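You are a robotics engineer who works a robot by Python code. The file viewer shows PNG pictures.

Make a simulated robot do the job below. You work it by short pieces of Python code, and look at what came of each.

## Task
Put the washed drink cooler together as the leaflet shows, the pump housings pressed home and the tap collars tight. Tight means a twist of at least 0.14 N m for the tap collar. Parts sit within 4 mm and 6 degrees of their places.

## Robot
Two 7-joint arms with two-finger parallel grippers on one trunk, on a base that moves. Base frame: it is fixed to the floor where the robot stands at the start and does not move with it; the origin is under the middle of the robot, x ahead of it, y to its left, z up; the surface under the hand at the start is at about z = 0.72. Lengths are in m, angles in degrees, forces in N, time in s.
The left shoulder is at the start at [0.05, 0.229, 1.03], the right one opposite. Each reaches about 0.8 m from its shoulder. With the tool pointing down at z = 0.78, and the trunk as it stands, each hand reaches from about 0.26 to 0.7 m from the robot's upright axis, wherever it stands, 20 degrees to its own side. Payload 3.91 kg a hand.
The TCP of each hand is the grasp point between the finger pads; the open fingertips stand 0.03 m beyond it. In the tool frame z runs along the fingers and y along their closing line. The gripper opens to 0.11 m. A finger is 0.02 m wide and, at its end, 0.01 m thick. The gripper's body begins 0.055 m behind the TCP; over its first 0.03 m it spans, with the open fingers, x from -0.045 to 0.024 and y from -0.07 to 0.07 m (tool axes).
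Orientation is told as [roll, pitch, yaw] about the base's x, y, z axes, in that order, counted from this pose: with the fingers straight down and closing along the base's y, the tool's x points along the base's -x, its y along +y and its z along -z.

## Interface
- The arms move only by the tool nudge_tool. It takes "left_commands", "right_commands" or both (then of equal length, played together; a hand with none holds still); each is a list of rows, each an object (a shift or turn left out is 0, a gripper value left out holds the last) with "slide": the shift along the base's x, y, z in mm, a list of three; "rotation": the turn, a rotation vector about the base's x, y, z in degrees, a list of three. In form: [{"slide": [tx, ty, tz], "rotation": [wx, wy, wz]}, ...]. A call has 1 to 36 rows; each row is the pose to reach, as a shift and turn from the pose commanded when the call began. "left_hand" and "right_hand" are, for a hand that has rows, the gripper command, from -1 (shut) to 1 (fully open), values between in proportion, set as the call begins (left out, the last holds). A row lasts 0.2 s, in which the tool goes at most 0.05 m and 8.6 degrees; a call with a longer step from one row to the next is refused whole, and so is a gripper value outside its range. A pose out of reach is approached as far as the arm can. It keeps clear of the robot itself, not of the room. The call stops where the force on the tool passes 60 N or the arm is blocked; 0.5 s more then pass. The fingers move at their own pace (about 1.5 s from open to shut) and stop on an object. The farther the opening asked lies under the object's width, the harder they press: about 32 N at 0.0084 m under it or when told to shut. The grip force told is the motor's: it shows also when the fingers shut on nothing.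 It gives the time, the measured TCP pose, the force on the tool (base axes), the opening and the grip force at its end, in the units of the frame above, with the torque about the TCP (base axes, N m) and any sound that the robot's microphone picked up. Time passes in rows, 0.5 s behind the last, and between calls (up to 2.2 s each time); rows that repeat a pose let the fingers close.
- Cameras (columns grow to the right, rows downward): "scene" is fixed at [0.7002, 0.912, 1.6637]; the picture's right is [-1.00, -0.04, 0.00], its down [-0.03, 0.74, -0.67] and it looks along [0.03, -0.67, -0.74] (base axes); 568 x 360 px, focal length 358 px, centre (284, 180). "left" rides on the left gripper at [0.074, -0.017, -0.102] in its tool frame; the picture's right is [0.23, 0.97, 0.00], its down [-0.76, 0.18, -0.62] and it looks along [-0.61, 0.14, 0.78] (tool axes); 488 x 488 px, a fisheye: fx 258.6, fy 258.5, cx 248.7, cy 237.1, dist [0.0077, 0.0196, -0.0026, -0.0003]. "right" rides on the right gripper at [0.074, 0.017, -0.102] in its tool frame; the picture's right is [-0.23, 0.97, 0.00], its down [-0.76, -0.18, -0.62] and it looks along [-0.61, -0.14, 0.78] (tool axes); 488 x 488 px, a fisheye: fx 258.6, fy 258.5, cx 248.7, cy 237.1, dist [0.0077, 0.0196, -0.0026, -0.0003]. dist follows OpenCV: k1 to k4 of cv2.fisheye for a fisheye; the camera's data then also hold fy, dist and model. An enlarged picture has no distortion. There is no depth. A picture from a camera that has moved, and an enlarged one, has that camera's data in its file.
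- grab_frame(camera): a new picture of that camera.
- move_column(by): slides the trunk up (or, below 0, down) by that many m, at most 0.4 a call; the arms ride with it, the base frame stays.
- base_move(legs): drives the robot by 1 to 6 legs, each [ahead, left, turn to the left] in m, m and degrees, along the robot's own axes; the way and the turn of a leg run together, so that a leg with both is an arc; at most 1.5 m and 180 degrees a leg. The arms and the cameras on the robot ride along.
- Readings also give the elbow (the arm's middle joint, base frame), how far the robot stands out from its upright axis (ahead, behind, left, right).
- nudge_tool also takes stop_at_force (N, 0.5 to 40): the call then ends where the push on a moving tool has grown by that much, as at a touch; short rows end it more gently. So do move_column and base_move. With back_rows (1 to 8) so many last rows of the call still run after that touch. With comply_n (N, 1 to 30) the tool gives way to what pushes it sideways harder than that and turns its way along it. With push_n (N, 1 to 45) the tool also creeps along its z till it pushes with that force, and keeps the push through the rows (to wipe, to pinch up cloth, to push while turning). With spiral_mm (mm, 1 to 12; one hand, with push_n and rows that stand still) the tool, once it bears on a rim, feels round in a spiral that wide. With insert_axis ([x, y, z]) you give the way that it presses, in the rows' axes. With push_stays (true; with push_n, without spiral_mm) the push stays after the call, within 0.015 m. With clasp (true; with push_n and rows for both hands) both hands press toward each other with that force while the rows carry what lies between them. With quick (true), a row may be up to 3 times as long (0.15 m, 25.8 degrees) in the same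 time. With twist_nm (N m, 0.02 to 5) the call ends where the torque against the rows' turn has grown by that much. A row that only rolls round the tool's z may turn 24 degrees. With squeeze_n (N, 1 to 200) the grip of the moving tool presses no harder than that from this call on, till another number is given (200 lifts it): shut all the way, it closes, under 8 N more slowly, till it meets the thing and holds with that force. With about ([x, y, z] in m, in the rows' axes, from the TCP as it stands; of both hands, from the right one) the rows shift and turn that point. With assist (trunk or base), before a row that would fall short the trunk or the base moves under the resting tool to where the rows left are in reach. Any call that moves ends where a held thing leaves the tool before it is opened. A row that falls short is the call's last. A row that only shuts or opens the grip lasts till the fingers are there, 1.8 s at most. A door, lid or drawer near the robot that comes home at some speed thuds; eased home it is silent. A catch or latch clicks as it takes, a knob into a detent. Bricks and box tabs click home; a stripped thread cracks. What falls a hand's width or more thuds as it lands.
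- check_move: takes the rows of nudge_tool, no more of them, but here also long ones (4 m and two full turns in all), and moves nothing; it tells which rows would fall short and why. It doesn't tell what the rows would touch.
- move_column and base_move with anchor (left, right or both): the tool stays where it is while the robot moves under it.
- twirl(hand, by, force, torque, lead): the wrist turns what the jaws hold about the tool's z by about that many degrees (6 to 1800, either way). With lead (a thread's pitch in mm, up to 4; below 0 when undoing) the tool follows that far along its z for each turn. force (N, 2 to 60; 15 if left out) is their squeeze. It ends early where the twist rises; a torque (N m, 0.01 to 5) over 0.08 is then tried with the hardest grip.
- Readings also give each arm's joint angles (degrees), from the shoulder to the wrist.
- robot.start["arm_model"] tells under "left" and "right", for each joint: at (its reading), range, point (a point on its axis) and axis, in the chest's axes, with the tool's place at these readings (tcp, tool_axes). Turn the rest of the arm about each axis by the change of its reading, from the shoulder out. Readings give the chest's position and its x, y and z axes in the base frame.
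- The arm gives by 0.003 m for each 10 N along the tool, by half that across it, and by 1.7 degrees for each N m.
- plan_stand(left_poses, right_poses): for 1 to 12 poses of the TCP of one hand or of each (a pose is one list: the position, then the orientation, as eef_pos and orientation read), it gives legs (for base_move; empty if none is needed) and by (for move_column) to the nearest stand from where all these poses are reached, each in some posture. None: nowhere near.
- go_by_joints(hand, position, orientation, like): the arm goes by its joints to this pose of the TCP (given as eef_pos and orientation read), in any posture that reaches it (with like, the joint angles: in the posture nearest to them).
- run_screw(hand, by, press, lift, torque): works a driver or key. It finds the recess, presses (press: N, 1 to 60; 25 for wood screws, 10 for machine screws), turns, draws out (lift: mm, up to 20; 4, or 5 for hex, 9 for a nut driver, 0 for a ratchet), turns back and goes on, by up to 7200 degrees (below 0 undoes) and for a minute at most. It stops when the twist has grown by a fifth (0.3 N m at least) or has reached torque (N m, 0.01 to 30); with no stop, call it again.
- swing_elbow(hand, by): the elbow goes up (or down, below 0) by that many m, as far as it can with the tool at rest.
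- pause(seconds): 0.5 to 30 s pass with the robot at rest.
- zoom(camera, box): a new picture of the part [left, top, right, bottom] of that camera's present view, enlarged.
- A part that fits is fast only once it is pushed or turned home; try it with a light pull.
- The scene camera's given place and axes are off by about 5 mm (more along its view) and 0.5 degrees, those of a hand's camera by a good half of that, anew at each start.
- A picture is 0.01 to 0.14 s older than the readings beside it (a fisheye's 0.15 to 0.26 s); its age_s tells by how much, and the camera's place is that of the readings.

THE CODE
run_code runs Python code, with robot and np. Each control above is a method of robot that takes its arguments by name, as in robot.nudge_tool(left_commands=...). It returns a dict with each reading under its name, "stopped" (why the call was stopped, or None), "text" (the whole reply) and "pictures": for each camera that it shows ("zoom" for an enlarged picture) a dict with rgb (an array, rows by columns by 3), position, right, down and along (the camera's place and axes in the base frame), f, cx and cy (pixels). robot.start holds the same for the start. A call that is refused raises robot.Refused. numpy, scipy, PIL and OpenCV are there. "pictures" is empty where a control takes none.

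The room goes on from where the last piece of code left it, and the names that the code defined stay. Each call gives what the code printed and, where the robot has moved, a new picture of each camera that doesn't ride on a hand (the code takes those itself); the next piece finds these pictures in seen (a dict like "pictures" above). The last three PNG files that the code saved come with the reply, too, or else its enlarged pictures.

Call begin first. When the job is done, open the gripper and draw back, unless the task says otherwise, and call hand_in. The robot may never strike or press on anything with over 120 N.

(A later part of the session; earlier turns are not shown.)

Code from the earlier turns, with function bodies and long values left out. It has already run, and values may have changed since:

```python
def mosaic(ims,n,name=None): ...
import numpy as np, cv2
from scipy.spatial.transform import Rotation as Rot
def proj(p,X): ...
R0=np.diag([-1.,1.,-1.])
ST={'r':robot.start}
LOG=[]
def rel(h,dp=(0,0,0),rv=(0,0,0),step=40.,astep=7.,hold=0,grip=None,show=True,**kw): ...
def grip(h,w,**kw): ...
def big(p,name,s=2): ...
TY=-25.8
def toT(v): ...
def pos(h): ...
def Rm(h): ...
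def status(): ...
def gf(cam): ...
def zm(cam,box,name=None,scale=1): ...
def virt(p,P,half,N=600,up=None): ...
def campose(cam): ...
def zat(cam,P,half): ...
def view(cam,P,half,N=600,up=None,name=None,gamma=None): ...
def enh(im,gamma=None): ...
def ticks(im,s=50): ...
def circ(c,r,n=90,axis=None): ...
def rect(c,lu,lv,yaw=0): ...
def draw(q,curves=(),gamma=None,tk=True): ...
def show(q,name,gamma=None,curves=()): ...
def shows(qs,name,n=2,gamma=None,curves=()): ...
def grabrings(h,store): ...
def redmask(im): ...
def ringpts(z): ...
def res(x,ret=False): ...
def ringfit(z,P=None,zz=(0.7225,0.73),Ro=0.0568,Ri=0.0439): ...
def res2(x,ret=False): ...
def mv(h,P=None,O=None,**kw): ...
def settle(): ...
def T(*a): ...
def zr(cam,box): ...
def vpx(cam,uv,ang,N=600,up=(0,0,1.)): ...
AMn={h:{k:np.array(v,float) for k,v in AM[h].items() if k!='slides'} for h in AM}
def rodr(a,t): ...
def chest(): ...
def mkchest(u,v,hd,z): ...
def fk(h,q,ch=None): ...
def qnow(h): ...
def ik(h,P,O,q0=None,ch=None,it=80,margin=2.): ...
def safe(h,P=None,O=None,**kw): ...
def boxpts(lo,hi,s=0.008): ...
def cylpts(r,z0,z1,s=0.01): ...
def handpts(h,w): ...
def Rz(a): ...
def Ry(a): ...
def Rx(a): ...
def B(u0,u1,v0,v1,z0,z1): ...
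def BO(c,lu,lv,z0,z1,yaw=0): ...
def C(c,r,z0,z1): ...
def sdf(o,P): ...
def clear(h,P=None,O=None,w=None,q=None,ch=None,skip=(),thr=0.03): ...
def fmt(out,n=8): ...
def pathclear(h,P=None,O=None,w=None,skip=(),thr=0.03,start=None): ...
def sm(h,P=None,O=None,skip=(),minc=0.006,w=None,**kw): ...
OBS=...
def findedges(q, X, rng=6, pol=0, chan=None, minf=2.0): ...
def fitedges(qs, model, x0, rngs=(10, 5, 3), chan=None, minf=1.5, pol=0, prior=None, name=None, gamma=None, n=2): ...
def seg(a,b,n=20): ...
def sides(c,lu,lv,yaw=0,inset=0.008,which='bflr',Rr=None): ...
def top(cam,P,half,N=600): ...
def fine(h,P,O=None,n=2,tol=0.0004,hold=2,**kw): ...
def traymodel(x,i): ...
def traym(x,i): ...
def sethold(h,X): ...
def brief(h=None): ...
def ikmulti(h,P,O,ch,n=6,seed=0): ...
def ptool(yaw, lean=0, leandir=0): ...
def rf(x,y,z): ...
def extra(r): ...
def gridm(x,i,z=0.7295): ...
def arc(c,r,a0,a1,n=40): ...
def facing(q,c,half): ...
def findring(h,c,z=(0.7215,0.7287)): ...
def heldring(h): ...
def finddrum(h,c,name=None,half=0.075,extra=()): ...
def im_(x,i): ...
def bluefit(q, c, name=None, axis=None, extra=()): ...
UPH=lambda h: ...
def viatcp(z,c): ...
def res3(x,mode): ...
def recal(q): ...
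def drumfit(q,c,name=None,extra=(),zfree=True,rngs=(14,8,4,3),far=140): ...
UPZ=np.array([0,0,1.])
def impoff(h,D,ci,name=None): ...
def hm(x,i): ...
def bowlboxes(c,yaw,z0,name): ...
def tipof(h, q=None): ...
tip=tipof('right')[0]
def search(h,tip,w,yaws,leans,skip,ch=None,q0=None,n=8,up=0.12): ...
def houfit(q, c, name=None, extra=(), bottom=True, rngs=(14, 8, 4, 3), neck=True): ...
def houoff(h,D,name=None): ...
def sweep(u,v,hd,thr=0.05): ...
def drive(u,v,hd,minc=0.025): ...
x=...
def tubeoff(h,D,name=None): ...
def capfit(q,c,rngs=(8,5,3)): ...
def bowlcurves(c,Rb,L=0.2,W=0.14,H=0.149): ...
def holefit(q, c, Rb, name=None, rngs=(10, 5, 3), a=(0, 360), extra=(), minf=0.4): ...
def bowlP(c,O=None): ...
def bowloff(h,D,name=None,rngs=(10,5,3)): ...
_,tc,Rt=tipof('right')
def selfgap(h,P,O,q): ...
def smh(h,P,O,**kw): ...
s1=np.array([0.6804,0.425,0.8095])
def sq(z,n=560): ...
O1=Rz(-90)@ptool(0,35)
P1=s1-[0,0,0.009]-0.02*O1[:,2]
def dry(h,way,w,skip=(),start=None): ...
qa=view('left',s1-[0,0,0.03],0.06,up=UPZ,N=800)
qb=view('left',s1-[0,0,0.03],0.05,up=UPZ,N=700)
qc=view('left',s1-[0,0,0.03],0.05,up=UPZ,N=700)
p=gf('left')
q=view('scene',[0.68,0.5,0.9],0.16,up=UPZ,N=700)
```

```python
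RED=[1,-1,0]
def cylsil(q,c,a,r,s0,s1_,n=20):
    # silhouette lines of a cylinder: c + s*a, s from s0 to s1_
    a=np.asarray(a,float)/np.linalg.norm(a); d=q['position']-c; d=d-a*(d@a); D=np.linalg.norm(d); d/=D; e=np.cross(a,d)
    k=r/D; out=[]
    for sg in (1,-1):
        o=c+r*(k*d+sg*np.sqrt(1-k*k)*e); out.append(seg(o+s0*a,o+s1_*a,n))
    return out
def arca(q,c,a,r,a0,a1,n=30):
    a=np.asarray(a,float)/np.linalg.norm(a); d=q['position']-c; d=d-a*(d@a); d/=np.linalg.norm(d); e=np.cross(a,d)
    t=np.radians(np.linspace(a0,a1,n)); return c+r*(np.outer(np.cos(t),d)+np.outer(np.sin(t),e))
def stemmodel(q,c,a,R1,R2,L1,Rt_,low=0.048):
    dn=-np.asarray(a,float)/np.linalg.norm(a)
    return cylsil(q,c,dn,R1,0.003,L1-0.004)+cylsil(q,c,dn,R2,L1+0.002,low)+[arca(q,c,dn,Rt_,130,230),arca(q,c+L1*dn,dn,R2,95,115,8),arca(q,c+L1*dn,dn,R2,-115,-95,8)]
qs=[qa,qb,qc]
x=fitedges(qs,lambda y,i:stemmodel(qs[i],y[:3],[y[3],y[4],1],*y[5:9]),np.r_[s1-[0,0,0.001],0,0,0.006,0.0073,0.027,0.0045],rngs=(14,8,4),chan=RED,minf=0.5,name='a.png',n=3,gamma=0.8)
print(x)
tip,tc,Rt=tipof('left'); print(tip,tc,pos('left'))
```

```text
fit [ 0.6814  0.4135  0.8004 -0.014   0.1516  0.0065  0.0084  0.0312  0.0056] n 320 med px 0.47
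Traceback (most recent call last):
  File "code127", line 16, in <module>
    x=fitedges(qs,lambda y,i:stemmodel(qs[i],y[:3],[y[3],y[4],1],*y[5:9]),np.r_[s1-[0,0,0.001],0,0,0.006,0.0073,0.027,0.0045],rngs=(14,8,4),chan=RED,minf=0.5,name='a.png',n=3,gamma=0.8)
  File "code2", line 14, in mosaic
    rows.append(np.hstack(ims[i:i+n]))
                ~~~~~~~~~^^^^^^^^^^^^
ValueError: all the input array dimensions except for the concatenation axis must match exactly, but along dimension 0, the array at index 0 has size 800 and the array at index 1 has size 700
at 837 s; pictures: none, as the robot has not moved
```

```python
def stemfit(q,c,prior=(0.003,0.003,0.003,0.03,0.01),dims=(0.006,0.0073,0.027,0.0045),low=0.048,name=None,rngs=(14,8,4),a0=(0,0)):
    return fitedges([q],lambda y,i:stemmodel(q,y[:3],[y[3],y[4],1],*dims,low=low),np.r_[c,a0],rngs=rngs,chan=RED,minf=0.5,name=name,prior=prior,gamma=0.8)
x=fitedges([qc],lambda y,i:stemmodel(qc,np.array([y[0],0.4243,y[1]]),[y[2],0,1],*y[3:7]),np.r_[s1[0],s1[2]-0.001,0,0.006,0.0073,0.027,0.0045],rngs=(14,8,4),chan=RED,minf=0.5,name='a.png',gamma=0.8)
tip,tc,Rt=tipof('left'); print(tip,tc,pos('left'))
st=np.array([x[0],0.4243,x[1]])
tgt=st-[0,0,0.0075]-0.02*O1[:,2]; d=(tgt-tc)*1000; print(d)
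rv=Rot.from_matrix(O1@Rt.T).as_rotvec(degrees=True); print(rv)
rel('left',d,rv,step=5,hold=2,stop_at_force=3)
settle()
qd=view('left',st-[0,0,0.03],0.05,up=UPZ,N=700); tip,tc,Rt=tipof('left')
show(qd,'b.png',0.8,[circ(st,0.006),tc+0.02*Rt[:,2]]); print(tc+0.02*Rt[:,2],st)
```

```text
fit [0.6803 0.8076 0.0031 0.006  0.0075 0.0262 0.0044] n 126 med px 0.21
[0.6806 0.4464 0.8289] [0.6808 0.4627 0.8523] [0.6815 0.4638 0.852 ]
[ -0.5277 -26.9229 -35.7906]
[-0.0659 -0.3896  0.2331]
L [0.6803 0.4345 0.8183] [  0.  -34.7 -90.2] F [ 0.3 -0.3  0. ] M [-0.02  0.   -0.02] w 0.0305 g 0.1 |  left roll: [110.0, -250.0]
[0.6796 0.423  0.8021] [0.6803 0.4243 0.8076]
at 840 s; pictures: scene, a.png, b.png
```

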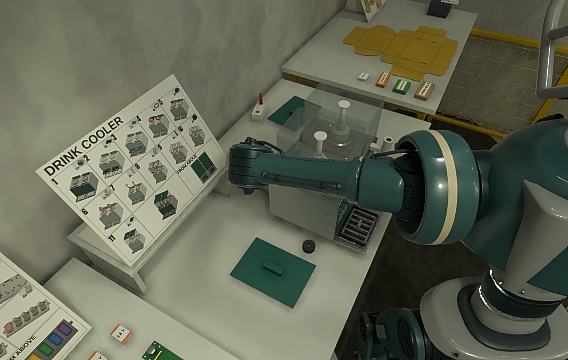

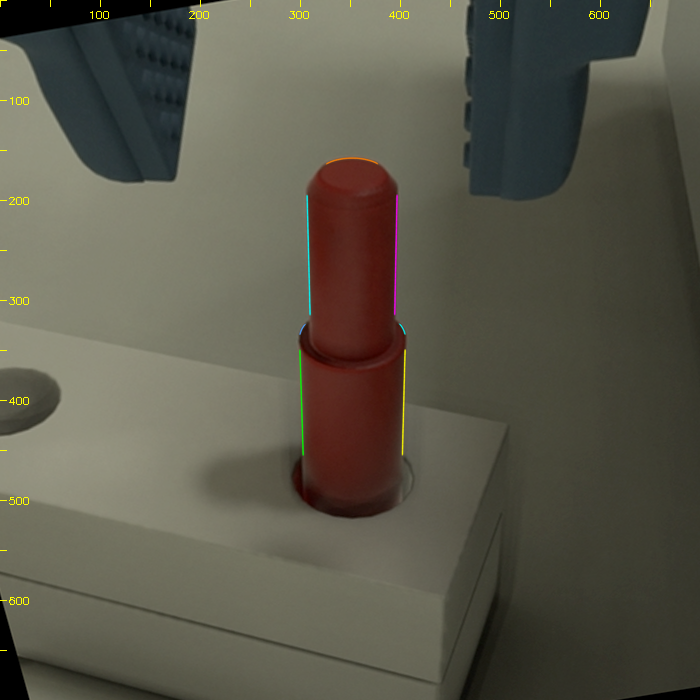

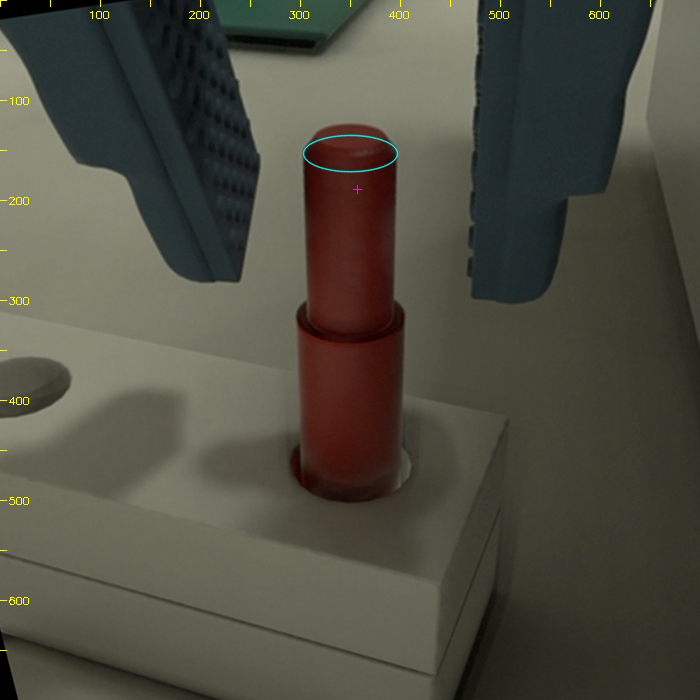

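```python
rel('left',[0.6,0,0],hold=2,show=False)
grip('left',0.016)
grip('left',0.0,squeeze_n=20)
settle()
qe=view('left',st-[0,0,0.03],0.05,up=UPZ,N=700)
rel('left',[0,0,10],step=2,hold=2,stop_at_force=3)
if not ST['r'].get('stopped'):
    rel('left',[0,0,22],step=3,hold=2,stop_at_force=3)
settle()
qf=view('left',st-[0,0,0.02],0.06,up=UPZ,N=700)
shows([qe,qf],'a.png',2,0.8)
```

```text
L [0.6806 0.4339 0.8174] [  0.  -34.7 -90.2] F [ 0.4  1.1 -0.7] M [0.   0.02 0.  ] w 0.0163 g 0.1 |  left roll: [110.0, -250.0]
L [0.6805 0.4341 0.8173] [  0.  -34.7 -90.2] F [0.1 0.7 0.1] M [-0.01 -0.03  0.02] w 0.0108 g 17.8 |  left roll: [110.0, -250.0]
L [0.6789 0.4338 0.8273] [  0.  -34.7 -90.2] F [ 1.1  0.7 -0.9] M [ 0.01 -0.   -0.01] w 0.0108 g 18.2 |  left roll: [110.0, -250.0]
L [0.6808 0.4348 0.8488] [  0.  -34.7 -90.2] F [-0.5  0.1 -0.4] M [ 0.02 -0.01  0.  ] w 0.0108 g 18.9 |  left roll: [110.0, -250.0]
at 847 s; pictures: scene, a.png
```

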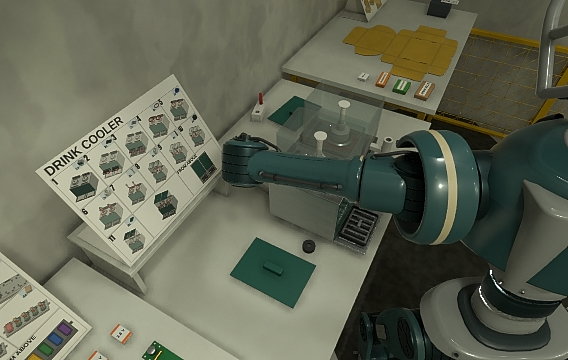

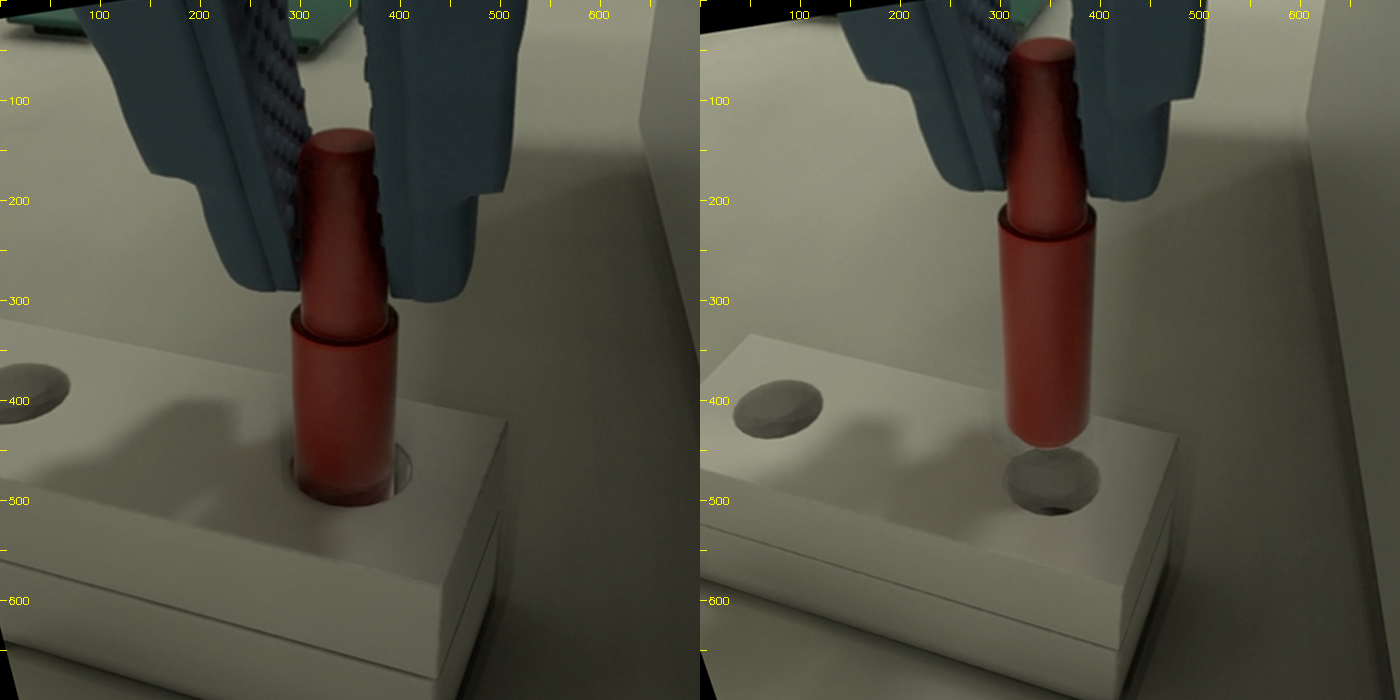

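```python
tip,tc,Rt=tipof('left')
qg=view('left',st+[0,0,-0.012],0.056,up=UPZ,N=900)
hx=fitedges([qg],lambda y,i:[circ([y[0],y[1],0.757],y[2],60)],[0.680,0.425,0.009],rngs=(14,8,4),minf=0.5)
c0=np.array([tc[0],hx[1],0.8076+0.032])
def sm2(q,c,a,L):
    dn=-np.asarray(a,float)/np.linalg.norm(a)
    return cylsil(q,c,dn,0.0075,0.029,L-0.004,40)+[arca(q,c,dn,0.0044,140,220),arca(q,c+0.0262*dn,dn,0.0075,95,115,8),arca(q,c+0.0262*dn,dn,0.0075,-115,-95,8),arca(q,c+L*dn,dn,0.006,-40,40,20)]
x=fitedges([qg],lambda y,i:sm2(qg,y[:3],[y[3],y[4],1],y[5]),np.r_[c0,0,0,0.072],rngs=(20,10,4),chan=RED,minf=0.5,prior=(0.003,0.002,0.003,0.03,0.03,0.005))
a=np.array([x[3],x[4],1]); a/=np.linalg.norm(a)
show(qg,'a.png',0.8,sm2(qg,x[:3],a,x[5])+[circ([hx[0],hx[1],0.757],hx[2],60)])
print('hole',hx,'axis at stand top',x[:3]-a*(x[2]-0.757)/a[2])
print('top in tool',(x[:3]-tc)@Rt,'bottom in tool',(x[:3]-a*x[5]-tc)@Rt)
```

```text
fit [0.6798 0.4253 0.0092] n 58 med px 0.51
fit [ 0.681   0.4232  0.8403  0.0056 -0.0498  0.0685] n 145 med px 0.30
hole [0.6798 0.4253 0.0092] axis at stand top [0.6805 0.4273 0.757 ]
top in tool [-0.0047  0.0006  0.0143] bottom in tool [0.0371 0.0002 0.0686]
at 847 s; pictures: a.png
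```

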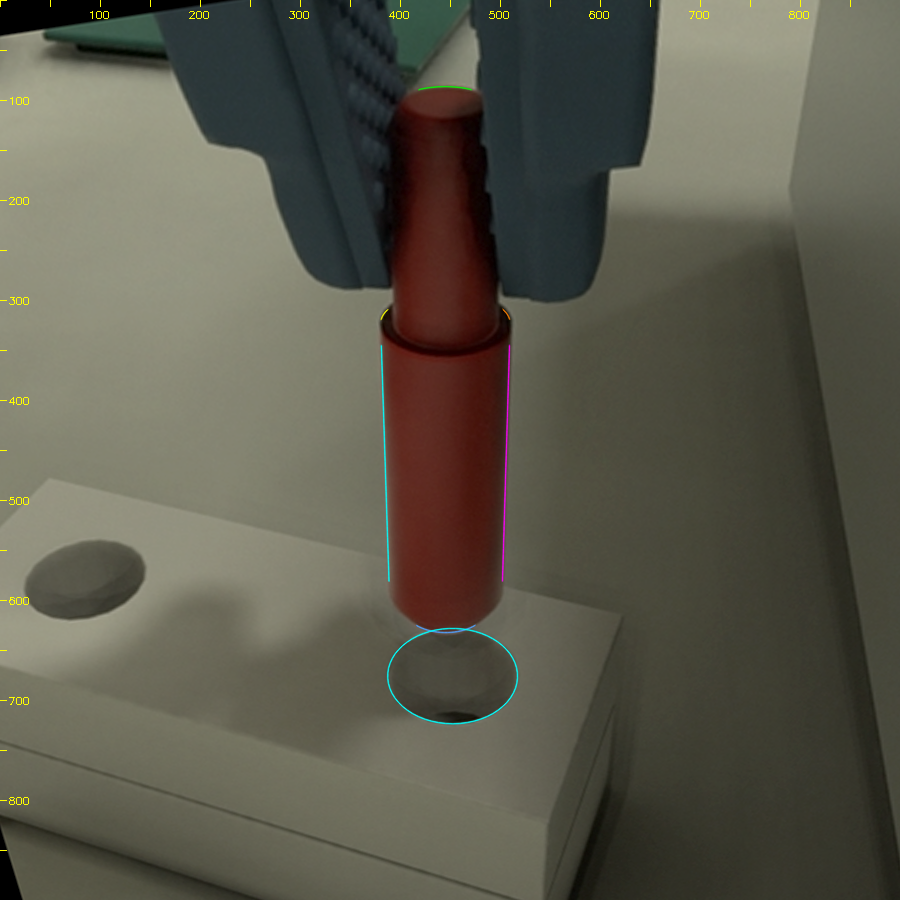

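```python
locT=(x[:3]-tc)@Rt; locBt=(x[:3]-a*x[5]-tc)@Rt
sethold('left',np.vstack([circ(pos('left')+Rm('left')@(locT+(locBt-locT)*t),0.0075,8) for t in np.linspace(0,1,8)]))
for k in ('stem1',): OBS.pop(k,None)
sm('left',P1-0.12*O1[:,2]+[0,0,0.01],O1,step=10,stop_at_force=5)
sm('left',[0.672,0.59,0.98],O1,step=15,stop_at_force=6)
sm('left',[0.58,0.66,1.08],O1,step=25)
import time
vis=[]
for r in LOG:
    if 'robot x, y, heading' in r:
        xx,yy,hd=r['robot x, y, heading']; p=toT([xx,yy,0]); t=(round(p[0],2),round(p[1],2),round(hd-TY))
        if not vis or np.abs(np.array(vis[-1])-t).max()>0.025 and (abs(vis[-1][2]-t[2])>2 or np.abs(np.array(vis[-1][:2])-t[:2]).max()>0.025): vis.append(t)
print([(float(a_),float(b_),c_) for a_,b_,c_ in vis]); print(ST['r']['stands out'])
```

```text
near: body-rail 12, body-cooler 12, body-easel1 13, held-stand1 25, body-easel3 28
L [0.6808 0.505  0.9237] [  0.3 -35.1 -90.2] F [0.8 0.2 0.1] M [-0.01  0.02  0.01] w 0.0107 g 18.3 |  left roll: [110.0, -230.0]
   near: body-bowlLb 29, body-bowlLl 29
L [0.6704 0.5902 0.9819] [  0.3 -35.1 -90.2] F [ 0.6  0.8 -0.4] M [0.01 0.03 0.  ] w 0.0107 g 18.4 |  left roll: [110.0, -240.0]
L [0.5804 0.6594 1.0799] [ -0.3 -34.8 -89.7] F [-0.1 -0.  -0.3] M [-0.03  0.02  0.03] w 0.0107 g 18.0 |  left roll: [130.0, -250.0]
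[(-0.01, -0.0, 26), (0.0, -0.0, 0), (-0.0, 0.4, 0), (0.0, 0.52, 55), (0.0, 0.44, 75), (0.03, 0.44, 75), (-0.01, 0.44, 75), (-0.0, 0.4, 1), (0.0, 0.55, -45), (-0.01, 0.4, -45), (-0.0, 0.39, 0), (-0.01, 0.32, 0), (0.0, 0.5, -35), (-0.01, 0.5, 0), (-0.0, 0.1, 0), (-0.01, -0.06, 0), (-0.0, -0.06, 73), (-0.01, -0.06, 1), (0.0, 0.54, 0), (0.0, 0.55, -51), (-0.0, 0.33, -55), (-0.0, 0.03, -55), (-0.01, 0.03, -72), (-0.01, 0.03, -45), (-0.01, 0.04, -1), (-0.01, 0.28, 0), (-0.01, 0.17, 0), (-0.01, 0.17, 72), (-0.01, 0.17, 0), (-0.01, 0.62, 0), (-0.01, 0.62, -60)]
[0.332, 0.295, 0.622, 0.597]
at 858 s; pictures: scene
```

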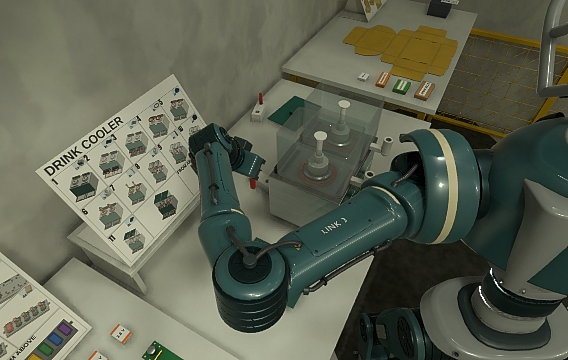

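```python
settle()
tip,tc,Rt=tipof('left'); c=tc+Rt@locT
qh=view('left',c-[0,0,0.035],0.05,up=UPZ,N=800); qi=view('scene',c-[0,0,0.035],0.05,up=UPZ,N=800)
def mm(y,i):
    aa=[y[3],y[4],1]
    if i==0: return sm2(qh,y[:3],aa,y[5])
    dn=-np.array(aa)/np.linalg.norm(aa); cc=y[:3]+y[6:9]
    return cylsil(qi,cc,dn,0.0075,0.034,y[5]-0.004,40)+[arca(qi,cc+y[5]*dn,dn,0.006,-40,40,20)]
x=fitedges([qh,qi],mm,np.r_[c,0,0,0.069,0,0,0],rngs=(25,12,5),chan=RED,minf=0.5,prior=(0.003,0.003,0.003,0.1,0.1,0.005,0.002,0.002,0.002),name='a.png',gamma=0.8)
a=np.array([x[3],x[4],1]); a/=np.linalg.norm(a)
print('top in tool',(x[:3]-tc)@Rt,'bottom in tool',(x[:3]-a*x[5]-tc)@Rt,'axis in tool',a@Rt,np.degrees(np.arctan2((a@Rt)[0],(a@Rt)[2])))
```

```text
fit [ 0.5805  0.6505  1.0719  0.0089 -0.032   0.0679 -0.0021 -0.001  -0.0003] n 168 med px 0.24
top in tool [-0.0031  0.0001  0.0119] bottom in tool [ 0.0374 -0.0002  0.0665] axis in tool [-0.5953  0.0042 -0.8035] -143.46483746434205
at 859 s; pictures: scene, a.png
```

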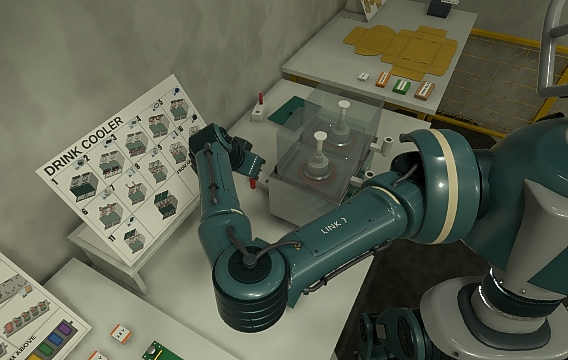

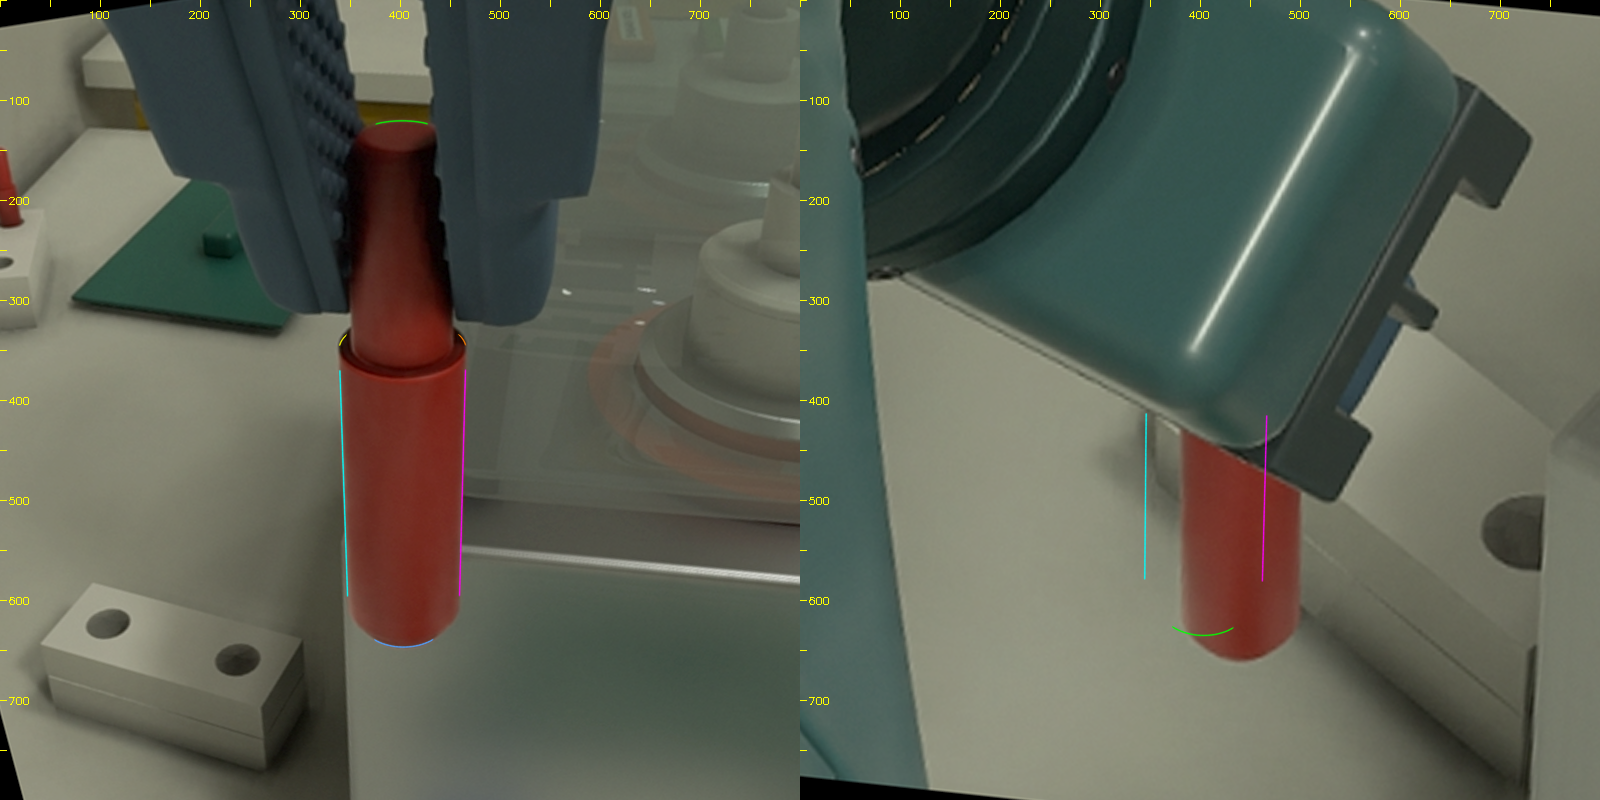

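```python
off=qi['right']*37/8000+qi['down']*25/8000
def mm(y,i):
    aa=[y[3],y[4],1]
    if i==0: return sm2(qh,y[:3],aa,y[5])
    dn=-np.array(aa)/np.linalg.norm(aa); cc=y[:3]+y[6:9]
    return cylsil(qi,cc,dn,0.0075,0.044,y[5]-0.004,40)+[arca(qi,cc+y[5]*dn,dn,0.006,-40,40,20)]
x=fitedges([qh,qi],mm,np.r_[x[:3],0.008,-0.03,0.068,x[6:9]+off],rngs=(12,6,4),chan=RED,minf=0.5,prior=(0.003,0.003,0.003,0.1,0.1,0.005,0.002,0.002,0.002),name='a.png',gamma=0.8)
a=np.array([x[3],x[4],1]); a/=np.linalg.norm(a)
print('top in tool',(x[:3]-tc)@Rt,'bottom in tool',(x[:3]-a*x[5]-tc)@Rt,'axis in tool',a@Rt,np.degrees(np.arctan2(-(a@Rt)[0],-(a@Rt)[2])))
TL=np.array([0.3465,0.449,0.9785]); TR=np.array([0.346,0.2887,0.9785])
for (bu,bv,hd) in [(0,0.62,-60),(0,0.62,-30),(0,0.62,-15),(0,0.62,0),(0,0.55,0)]:
    for yaw in (-30,-45,-55):
        O=Rz(yaw)@ptool(0,35); ch=mkchest(bu,bv,hd,1.236); r=[]
        for dz in (0.02,-0.047):
            P=TL+[0,0,dz]-O@locBt
            q,e=ik('left',P,O,[91,103,-110,92,120,-47,-58],ch,it=200); r.append('%s %.3f %s'%(np.round(q),e,fmt(clear('left',P,O,0.011,q,ch,skip=('bowlLtap',),thr=0.04),2)))
        print(bu,bv,hd,yaw,' || '.join(r))
```

```text
fit [ 0.5803  0.652   1.0723  0.0051 -0.0022  0.0686 -0.007  -0.0019 -0.0027] n 254 med px 0.25
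top in tool [-0.0021 -0.0001  0.0107] bottom in tool [ 0.0371 -0.0001  0.067 ] axis in tool [-0.5711  0.0005 -0.8209] 34.82853163076974
0 0.62 -60 -30 [  89.   45.  -89.  142.   65. -113.  123.] 0.045 fing-bowlLf 26, held-bowlLf 38 || [  70.   46.  -91.  142.   42. -113.  121.] 0.034 held-bowlLarm 2, fing-bowlLf 26
0 0.62 -60 -45 [  71.   49.  -69.  142.   57. -113.   96.] 0.063 fing-bowlLf 26, held-bowlLf 38 || [  41.   48.  -62.  142.   28. -111.   87.] 0.053 held-bowlLarm 2, body-bowlLf 21
0 0.62 -60 -55 [  53.   49.  -47.  142.   53. -113.   75.] 0.071 fing-bowlLf 26, held-bowlLf 39 || [  28.   49.  -47.  142.   28. -103.   68.] 0.061 held-bowlLarm 2, body-bowlLf 12
0 0.62 -30 -30 [  90.   20.  -91.  129.   56. -100.  107.] 0.000 fing-bowlLf 26, held-bowlLf 38 || [ 81.  20. -98. 127.  43. -98. 107.] 0.000 held-bowlLarm 2, fing-bowlLf 26
0 0.62 -30 -45 [ 91.  26. -91. 133.  55. -90.  92.] 0.000 fing-bowlLf 26, held-bowlLf 38 || [ 82.  26. -99. 131.  41. -87.  93.] 0.000 held-bowlLarm 2, body-bowlLf 21
0 0.62 -30 -55 [ 91.  31. -92. 134.  55. -82.  81.] 0.000 fing-bowlLf 26, held-bowlLf 39 || [ 82.  31. -99. 132.  42. -79.  83.] 0.000 held-bowlLarm 2, body-bowlLf 12
0 0.62 -15 -30 [ 89.   6. -90. 118.  54. -94.  96.] 0.000 fing-bowlLf 26, held-bowlLf 38 || [ 80.   6. -96. 116.  43. -92.  96.] 0.000 held-bowlLarm 2, fing-bowlLf 26
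0 0.62 -15 -45 [ 90.  12. -91. 121.  55. -83.  82.] 0.000 fing-bowlLf 26, held-bowlLf 38 || [ 81.  12. -97. 120.  43. -81.  82.] 0.000 held-bowlLarm 2, body-bowlLf 21
0 0.62 -15 -55 [ 90.  16. -91. 122.  57. -76.  71.] 0.000 fing-bowlLf 26, held-bowlLf 39 || [ 82.  16. -97. 120.  45. -73.  72.] 0.000 held-bowlLarm 2, body-bowlLf 12
0 0.62 0 -30 [ 89.  -8. -90. 108.  54. -88.  86.] 0.000 fing-bowlLf 26, held-bowlLf 38 || [ 78.  -7. -96. 106.  43. -86.  85.] 0.000 held-bowlLarm 2, fing-bowlLf 26
0 0.62 0 -45 [ 89.  -2. -90. 110.  56. -77.  71.] 0.000 fing-bowlLf 26, held-bowlLf 38 || [ 80.  -2. -96. 109.  46. -75.  71.] 0.000 held-bowlLarm 2, body-bowlLf 21
0 0.62 0 -55 [ 90.   1. -91. 111.  60. -70.  60.] 0.000 fing-bowlLf 26, held-bowlLf 39 || [ 81.   1. -96. 109.  49. -67.  61.] 0.000 held-bowlLarm 2, body-bowlLf 12
0 0.55 0 -30 [ 90.   5. -91. 121.  54. -88.  87.] 0.000 fing-bowlLf 26, held-bowlLf 38 || [ 79.   5. -97. 120.  42. -86.  87.] 0.000 held-bowlLarm 2, fing-bowlLf 26
0 0.55 0 -45 [ 90.  11. -91. 123.  57. -77.  71.] 0.000 fing-bowlLf 26, held-bowlLf 38 || [ 81.  11. -97. 121.  44. -74.  72.] 0.000 held-bowlLarm 2, body-bowlLf 21
0 0.55 0 -55 [ 90.  14. -91. 123.  60. -69.  59.] 0.000 fing-bowlLf 26, held-bowlLf 39 || [ 82.  14. -97. 121.  48. -66.  60.] 0.000 held-bowlLarm 2, body-bowlLf 12
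at 859 s; pictures: a.png
```

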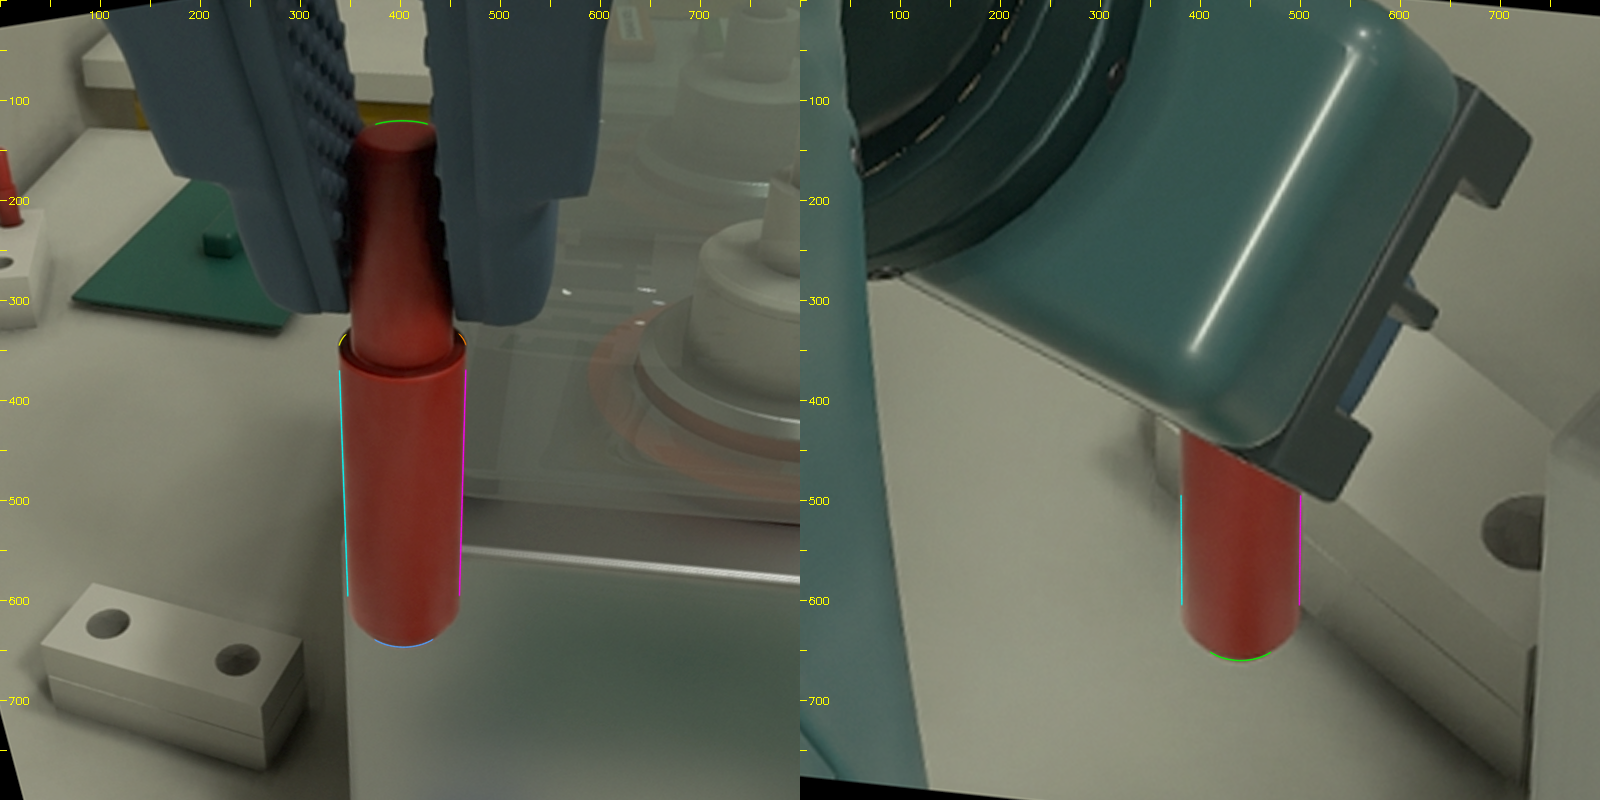

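```python
locT=(x[:3]-tc)@Rt; locBt=(x[:3]-a*x[5]-tc)@Rt; locT[1]=0; locBt[1]=0
sm('left',[0.53,0.68,1.11],O1,step=25)
drive(0.0,0.62,-15)
status()
O2=Rz(-45)@ptool(0,35)
P2=TL+[0,0,0.035]-O2@locBt; print(P2)
way=[([0.36,0.80,1.11],O2),([0.32,0.56,1.11],O2),(P2,O2)]
dry('left',way,0.011)
```

```text
L [0.532  0.6795 1.1093] [  0.2 -35.1 -90.4] F [ 0.6 -0.1 -0.2] M [-0.01  0.03  0.02] w 0.0107 g 18.1 |  left roll: [130.0, -250.0]
robot [ -0.0007   0.621  -14.7   ] None []
L [0.3282 1.0322 1.1088] [  0.2 -35.2 -45.3] F [0.2 1.  0.3] M [ 0.01 -0.04  0.01] w 0.0107 g 18.1 |  
R [0.1963 0.2568 1.1508] [ -0.2   0.1 -15.1] F [0.9 0.2 0.5] M [-0.01  0.02  0.01] w 0.025 g 0.1 |  
robot [ -0.0007   0.621  -14.7   ] chest z 1.2387 travel [-0.458, 0.045] t 862.7
left q [82.2, 139.0, -82.4, 125.3, 122.4, -64.1, -50.3] elbow [-0.0491  1.0964  1.2692]
right q [-20.8, 101.9, 41.3, 136.0, -67.9, 95.6, -126.4] elbow [-0.0475  0.0862  1.3047]
[0.3408 0.4547 1.0897]
[0.36 0.8  1.11] q [ 53. 101. -47. 142.  96. -56.  13.] err 0.0366 elbow [0.16 1.13 1.28] | clear
[0.32 0.56 1.11] q [  61.   20.  -60.  142.   48. -113.   65.] err 0.0000 elbow [0.38 0.85 1.1 ] | clear
[0.341 0.455 1.09 ] q [  64.    6.  -68.  120.   40. -105.   62.] err 0.0000 elbow [0.38 0.77 1.11] | fing-bowlLf 25, held-bowlLtap 33, held-bowlLf 38, fing-bowlLl 40
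at 863 s; pictures: scene
```

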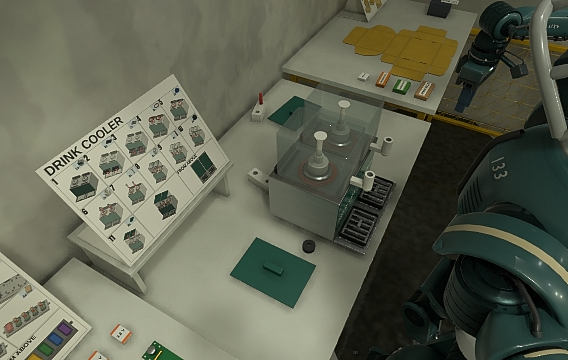

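```python
way=[([0.50,0.90,1.13],O2),([0.48,0.66,1.17],O2),([0.34,0.48,1.17],O2),(P2,O2)]
dry('left',way,0.011)
for P,O in way: sm('left',P,O,step=25)
settle(); status()
def tapmodel(q,c,Ro=0.0135,Ri=0.0084):
    up=np.array([0,0,1.]); return [arca(q,c,up,Ri,-180,180,50),arca(q,c,up,Ro,-180,180,60)]
qa=view('left',TL+[0,0,0.02],0.06,up=UPZ,N=900); show(qa,'a.png',0.8,tapmodel(qa,TL))
qs_=view('scene',TL+[0,0,0.02],0.06,up=UPZ,N=700); qr=view('right',TL+[0,0,0.02],0.06,up=UPZ,N=700)
shows([qs_,qr],'b.png',2,0.8)
```

```text
[0.5  0.9  1.13] q [ 72.  97. -64. 117. 102. -61. -11.] err 0.0000 elbow [0.17 1.13 1.25] | clear
[0.48 0.66 1.17] q [ 82.  55. -63. 124.  77. -82.  37.] err 0.0000 elbow [0.35 1.02 1.22] | clear
[0.34 0.48 1.17] q [ 91.  14. -73. 123.  66. -96.  74.] err 0.0000 elbow [0.41 0.81 1.25] | held-bowlLf 23, held-bowlLl 23
[0.341 0.455 1.09 ] q [ 83.  11. -84. 120.  53. -90.  76.] err 0.0000 elbow [0.41 0.79 1.21] | fing-bowlLf 25, held-bowlLtap 33, held-bowlLf 38
L [0.5019 0.898  1.132 ] [  0.1 -35.1 -45.2] F [-0.8  0.4  0.7] M [-0.   -0.02  0.03] w 0.0107 g 18.2 |  left roll: [160.0, -180.0]
L [0.4789 0.6611 1.1694] [  0.1 -35.1 -45.2] F [-0.5  0.4  0.2] M [ 0.    0.04 -0.02] w 0.0107 g 18.5 |  left roll: [210.0, -150.0]
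   near: held-bowlLf 23, held-bowlLl 23
L [0.3392 0.4823 1.1692] [ -0.5 -35.  -44.3] F [-0.2  0.2 -0.6] M [-0.07  0.01  0.  ] w 0.0107 g 18.3 |  left roll: [250.0, -110.0]
   near: fing-bowlLf 25
L [0.3409 0.4531 1.0886] [  0.5 -34.6 -45.4] F [ 0.1 -0.3  0.8] M [ 0.04 -0.    0.02] w 0.0107 g 18.1 |  left roll: [280.0, -120.0]
L [0.3415 0.454  1.0894] [  0.4 -34.6 -45.4] F [0.7 0.6 0.3] M [-0.   -0.01 -0.02] w 0.0107 g 18.0 |  
R [0.1963 0.2566 1.1508] [ -0.2   0.  -15.1] F [0.4 0.5 0.1] M [ 0.02  0.01 -0.02] w 0.025 g 0.2 |  
robot [ -0.0007   0.621  -14.7   ] chest z 1.2416 travel [-0.462, 0.041] t 872.2
left q [82.8, 10.7, -83.6, 120.1, 52.5, -90.2, 75.8] elbow [0.4142 0.7896 1.2083]
right q [-21.3, 101.5, 40.8, 136.4, -68.8, 95.2, -126.3] elbow [-0.0468  0.0847  1.3076]
at 872 s; pictures: scene, a.png, b.png
```

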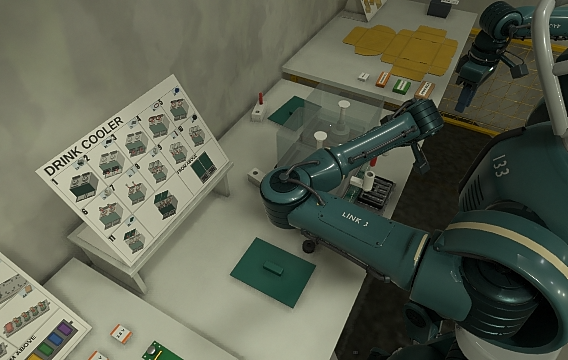

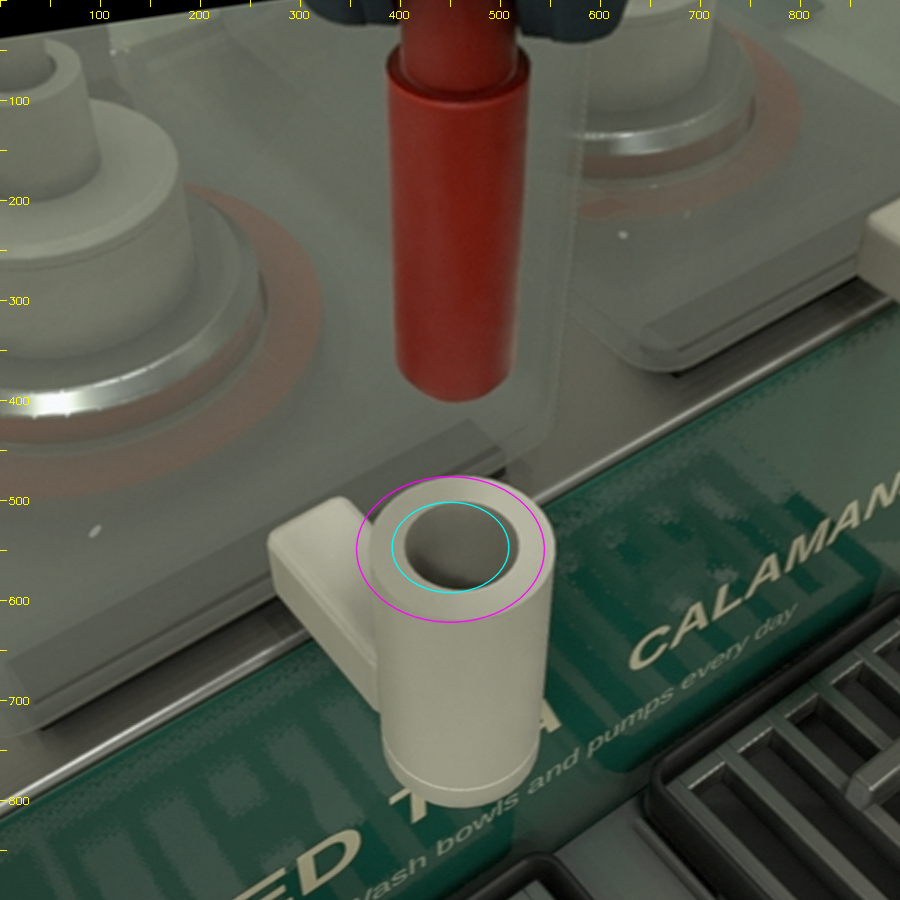

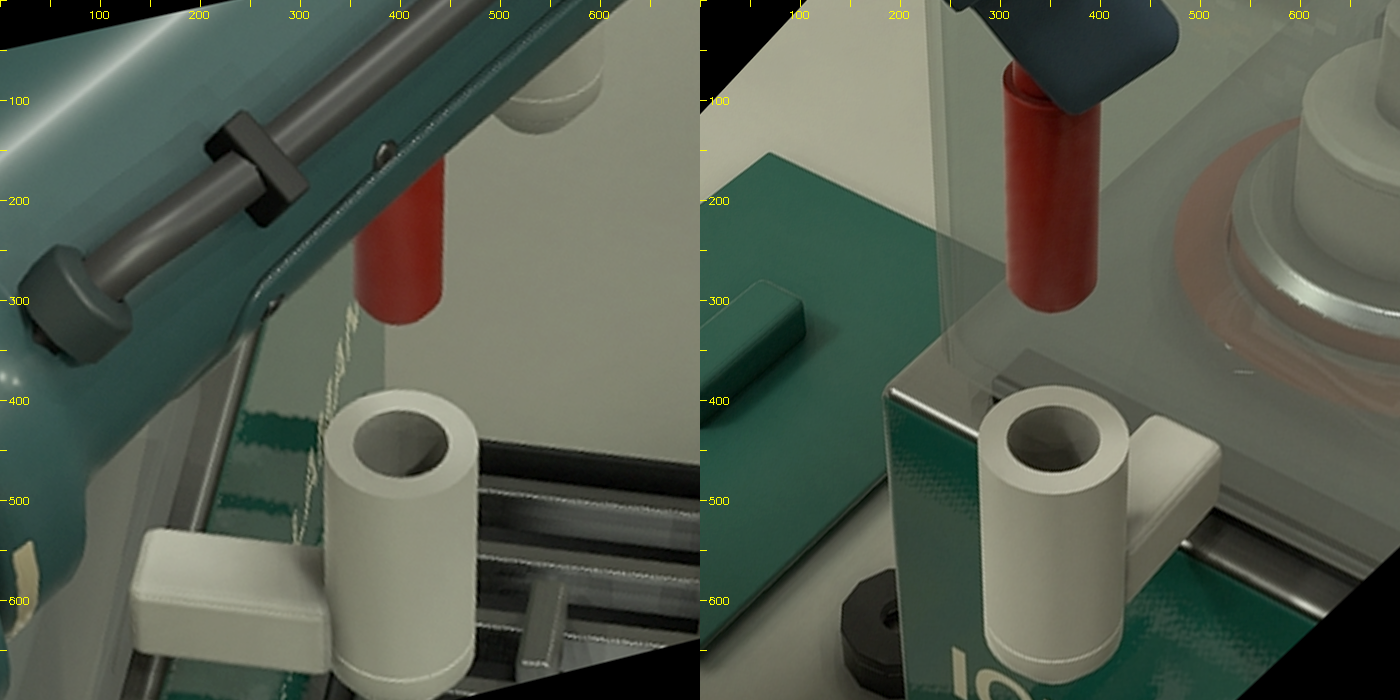

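```python
def stemoff(h,tap,cams=('left','right'),name='a.png'):
    _,tc,Rt=tipof(h); b=tc+Rt@locBt; ims=[]; A=[];bb=[];tl=[]
    for cam in cams:
        q=view(cam,tap+[0,0,0.015],0.045,up=UPZ,N=700); e=q['right'].copy(); e[2]=0; e/=np.linalg.norm(e); f=np.cross(UPZ,e)
        # start from the red blob
        im=q['rgb'].astype(float); m=(im[...,0]>1.7*im[...,1]+8)&(im[...,0]>1.7*im[...,2]+8)
        rr=int(proj(q,b+[0,0,0.012])[1]); xs=np.nonzero(m[rr])[0]; s0=(xs.mean()-proj(q,b+[0,0,0.012])[0])*0.09/700 if len(xs) else 0
        t=fitedges([q],lambda y,i:tapmodel(q,np.array([y[0],y[1],tap[2]]),y[2],y[3]),np.r_[(tap+e*s0)[:2],0.0133,0.0083],rngs=(18,10,5,3),minf=0.5,prior=(1,1,0.0002,0.0002))
        tp=np.array([t[0],t[1],tap[2]]); b0=b+(tp-tap)*[1,1,0]; b0=b0+e*((b+e*s0-b0)@e)
        sl=lambda y,i:cylsil(q,b0+e*y[0],UPZ+e*y[1],y[2],0.005,0.034,40)
        s=fitedges([q],sl,[0,0,0.0075],rngs=(14,8,4),chan=RED,minf=0.5)
        off=(tp-(b0+e*s[0]))@e; A.append(e[:2]); bb.append(off); tl.append(s[1])
        ims.append(draw(q,tapmodel(q,tp,t[2],t[3])+sl(s,0),0.8))
    mosaic(ims,len(ims),name)
    d=np.linalg.lstsq(np.array(A),np.array(bb),rcond=None)[0]*1000; t=np.degrees(np.linalg.lstsq(np.array(A),np.array(tl),rcond=None)[0])
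    print('per view mm',np.round(np.array(bb)*1000,2),'move',d,'top leans toward (deg)',t,'bottom z',b[2]); return d,t
rel('left',[0,0,-24],step=6,hold=2,stop_at_force=3)
settle(); d,t=stemoff('left',TL)
```

```text
L [0.3409 0.4528 1.0652] [  0.4 -34.6 -45.4] F [ 0.6 -0.5 -0.3] M [-0.   -0.01 -0.01] w 0.0107 g 18.0 |  left roll: [300.0, -150.0]
fit [0.3457 0.4473 0.0134 0.0083] n 92 med px 0.03
fit [0.0003 0.0048 0.0075] n 80 med px 0.24
fit [0.3457 0.4477 0.0134 0.0083] n 102 med px 0.16
fit [-0.0002  0.0025  0.0075] n 80 med px 0.04
per view mm [0.78 0.1 ] move [-0.5867 -0.5367] top leans toward (deg) [-0.1177 -0.2559] bottom z 0.9900726577238913
at 874 s; pictures: scene, a.png
```

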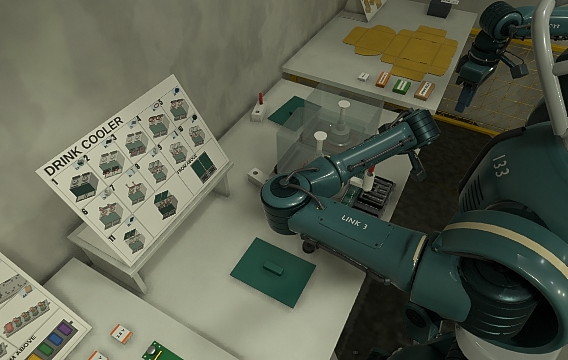

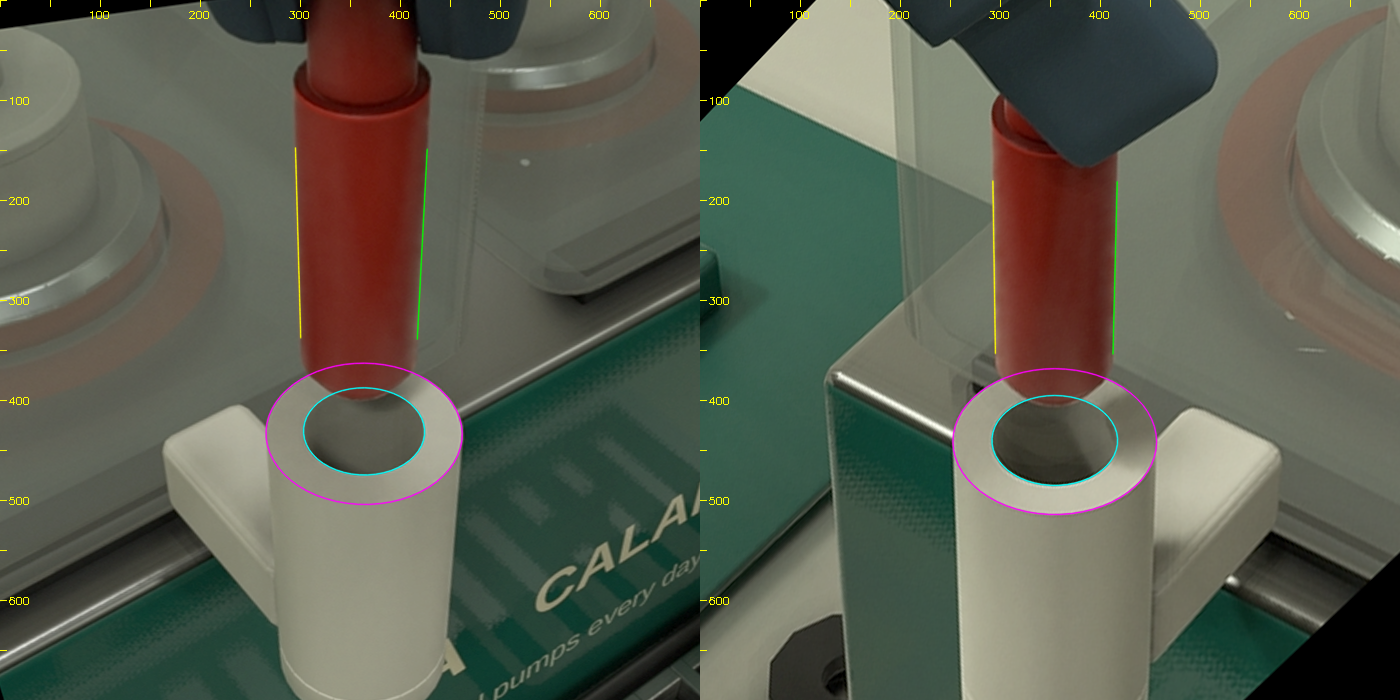

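```python
rel('left',[d[0],d[1],-4],step=2,hold=2,show=False)
z0=pos('left')[2]
rel('left',[0,0,-17],step=1.5,hold=1,stop_at_force=2.5)
if not ST['r'].get('stopped'):
    rel('left',[0,0,-30],step=1.5,hold=2,stop_at_force=2.5)
settle(); brief('left')
qa=view('left',TL+[0,0,0.0],0.045,up=UPZ,N=700); qr=view('right',TL+[0,0,0.0],0.045,up=UPZ,N=700); shows([qa,qr],'a.png',2,0.8)
_,tc,Rt=tipof('left'); print('stem bottom',tc+Rt@locBt)
```

```text
L [0.3404 0.453  1.0452] [  0.5 -34.6 -45.4] F [ 0.1 -0.3 -0.7] M [-0.02  0.   -0.02] w 0.0107 g 18.5 |  left roll: [300.0, -140.0]
L [0.3398 0.4522 1.0154] [  0.4 -34.6 -45.4] F [-0.6  0.3  0.4] M [ 0.02 -0.02  0.  ] w 0.0107 g 18.2 |  left roll: [240.0, -140.0]
L [0.3398 0.4522 1.0156] [  0.4 -34.6 -45.4] F [-0.1 -0.2 -0.2] M [-0.03 -0.01  0.01] w 0.0107 g 18.3 |  
stem bottom [0.3458 0.4476 0.9398]
at 883 s; pictures: scene, a.png
```

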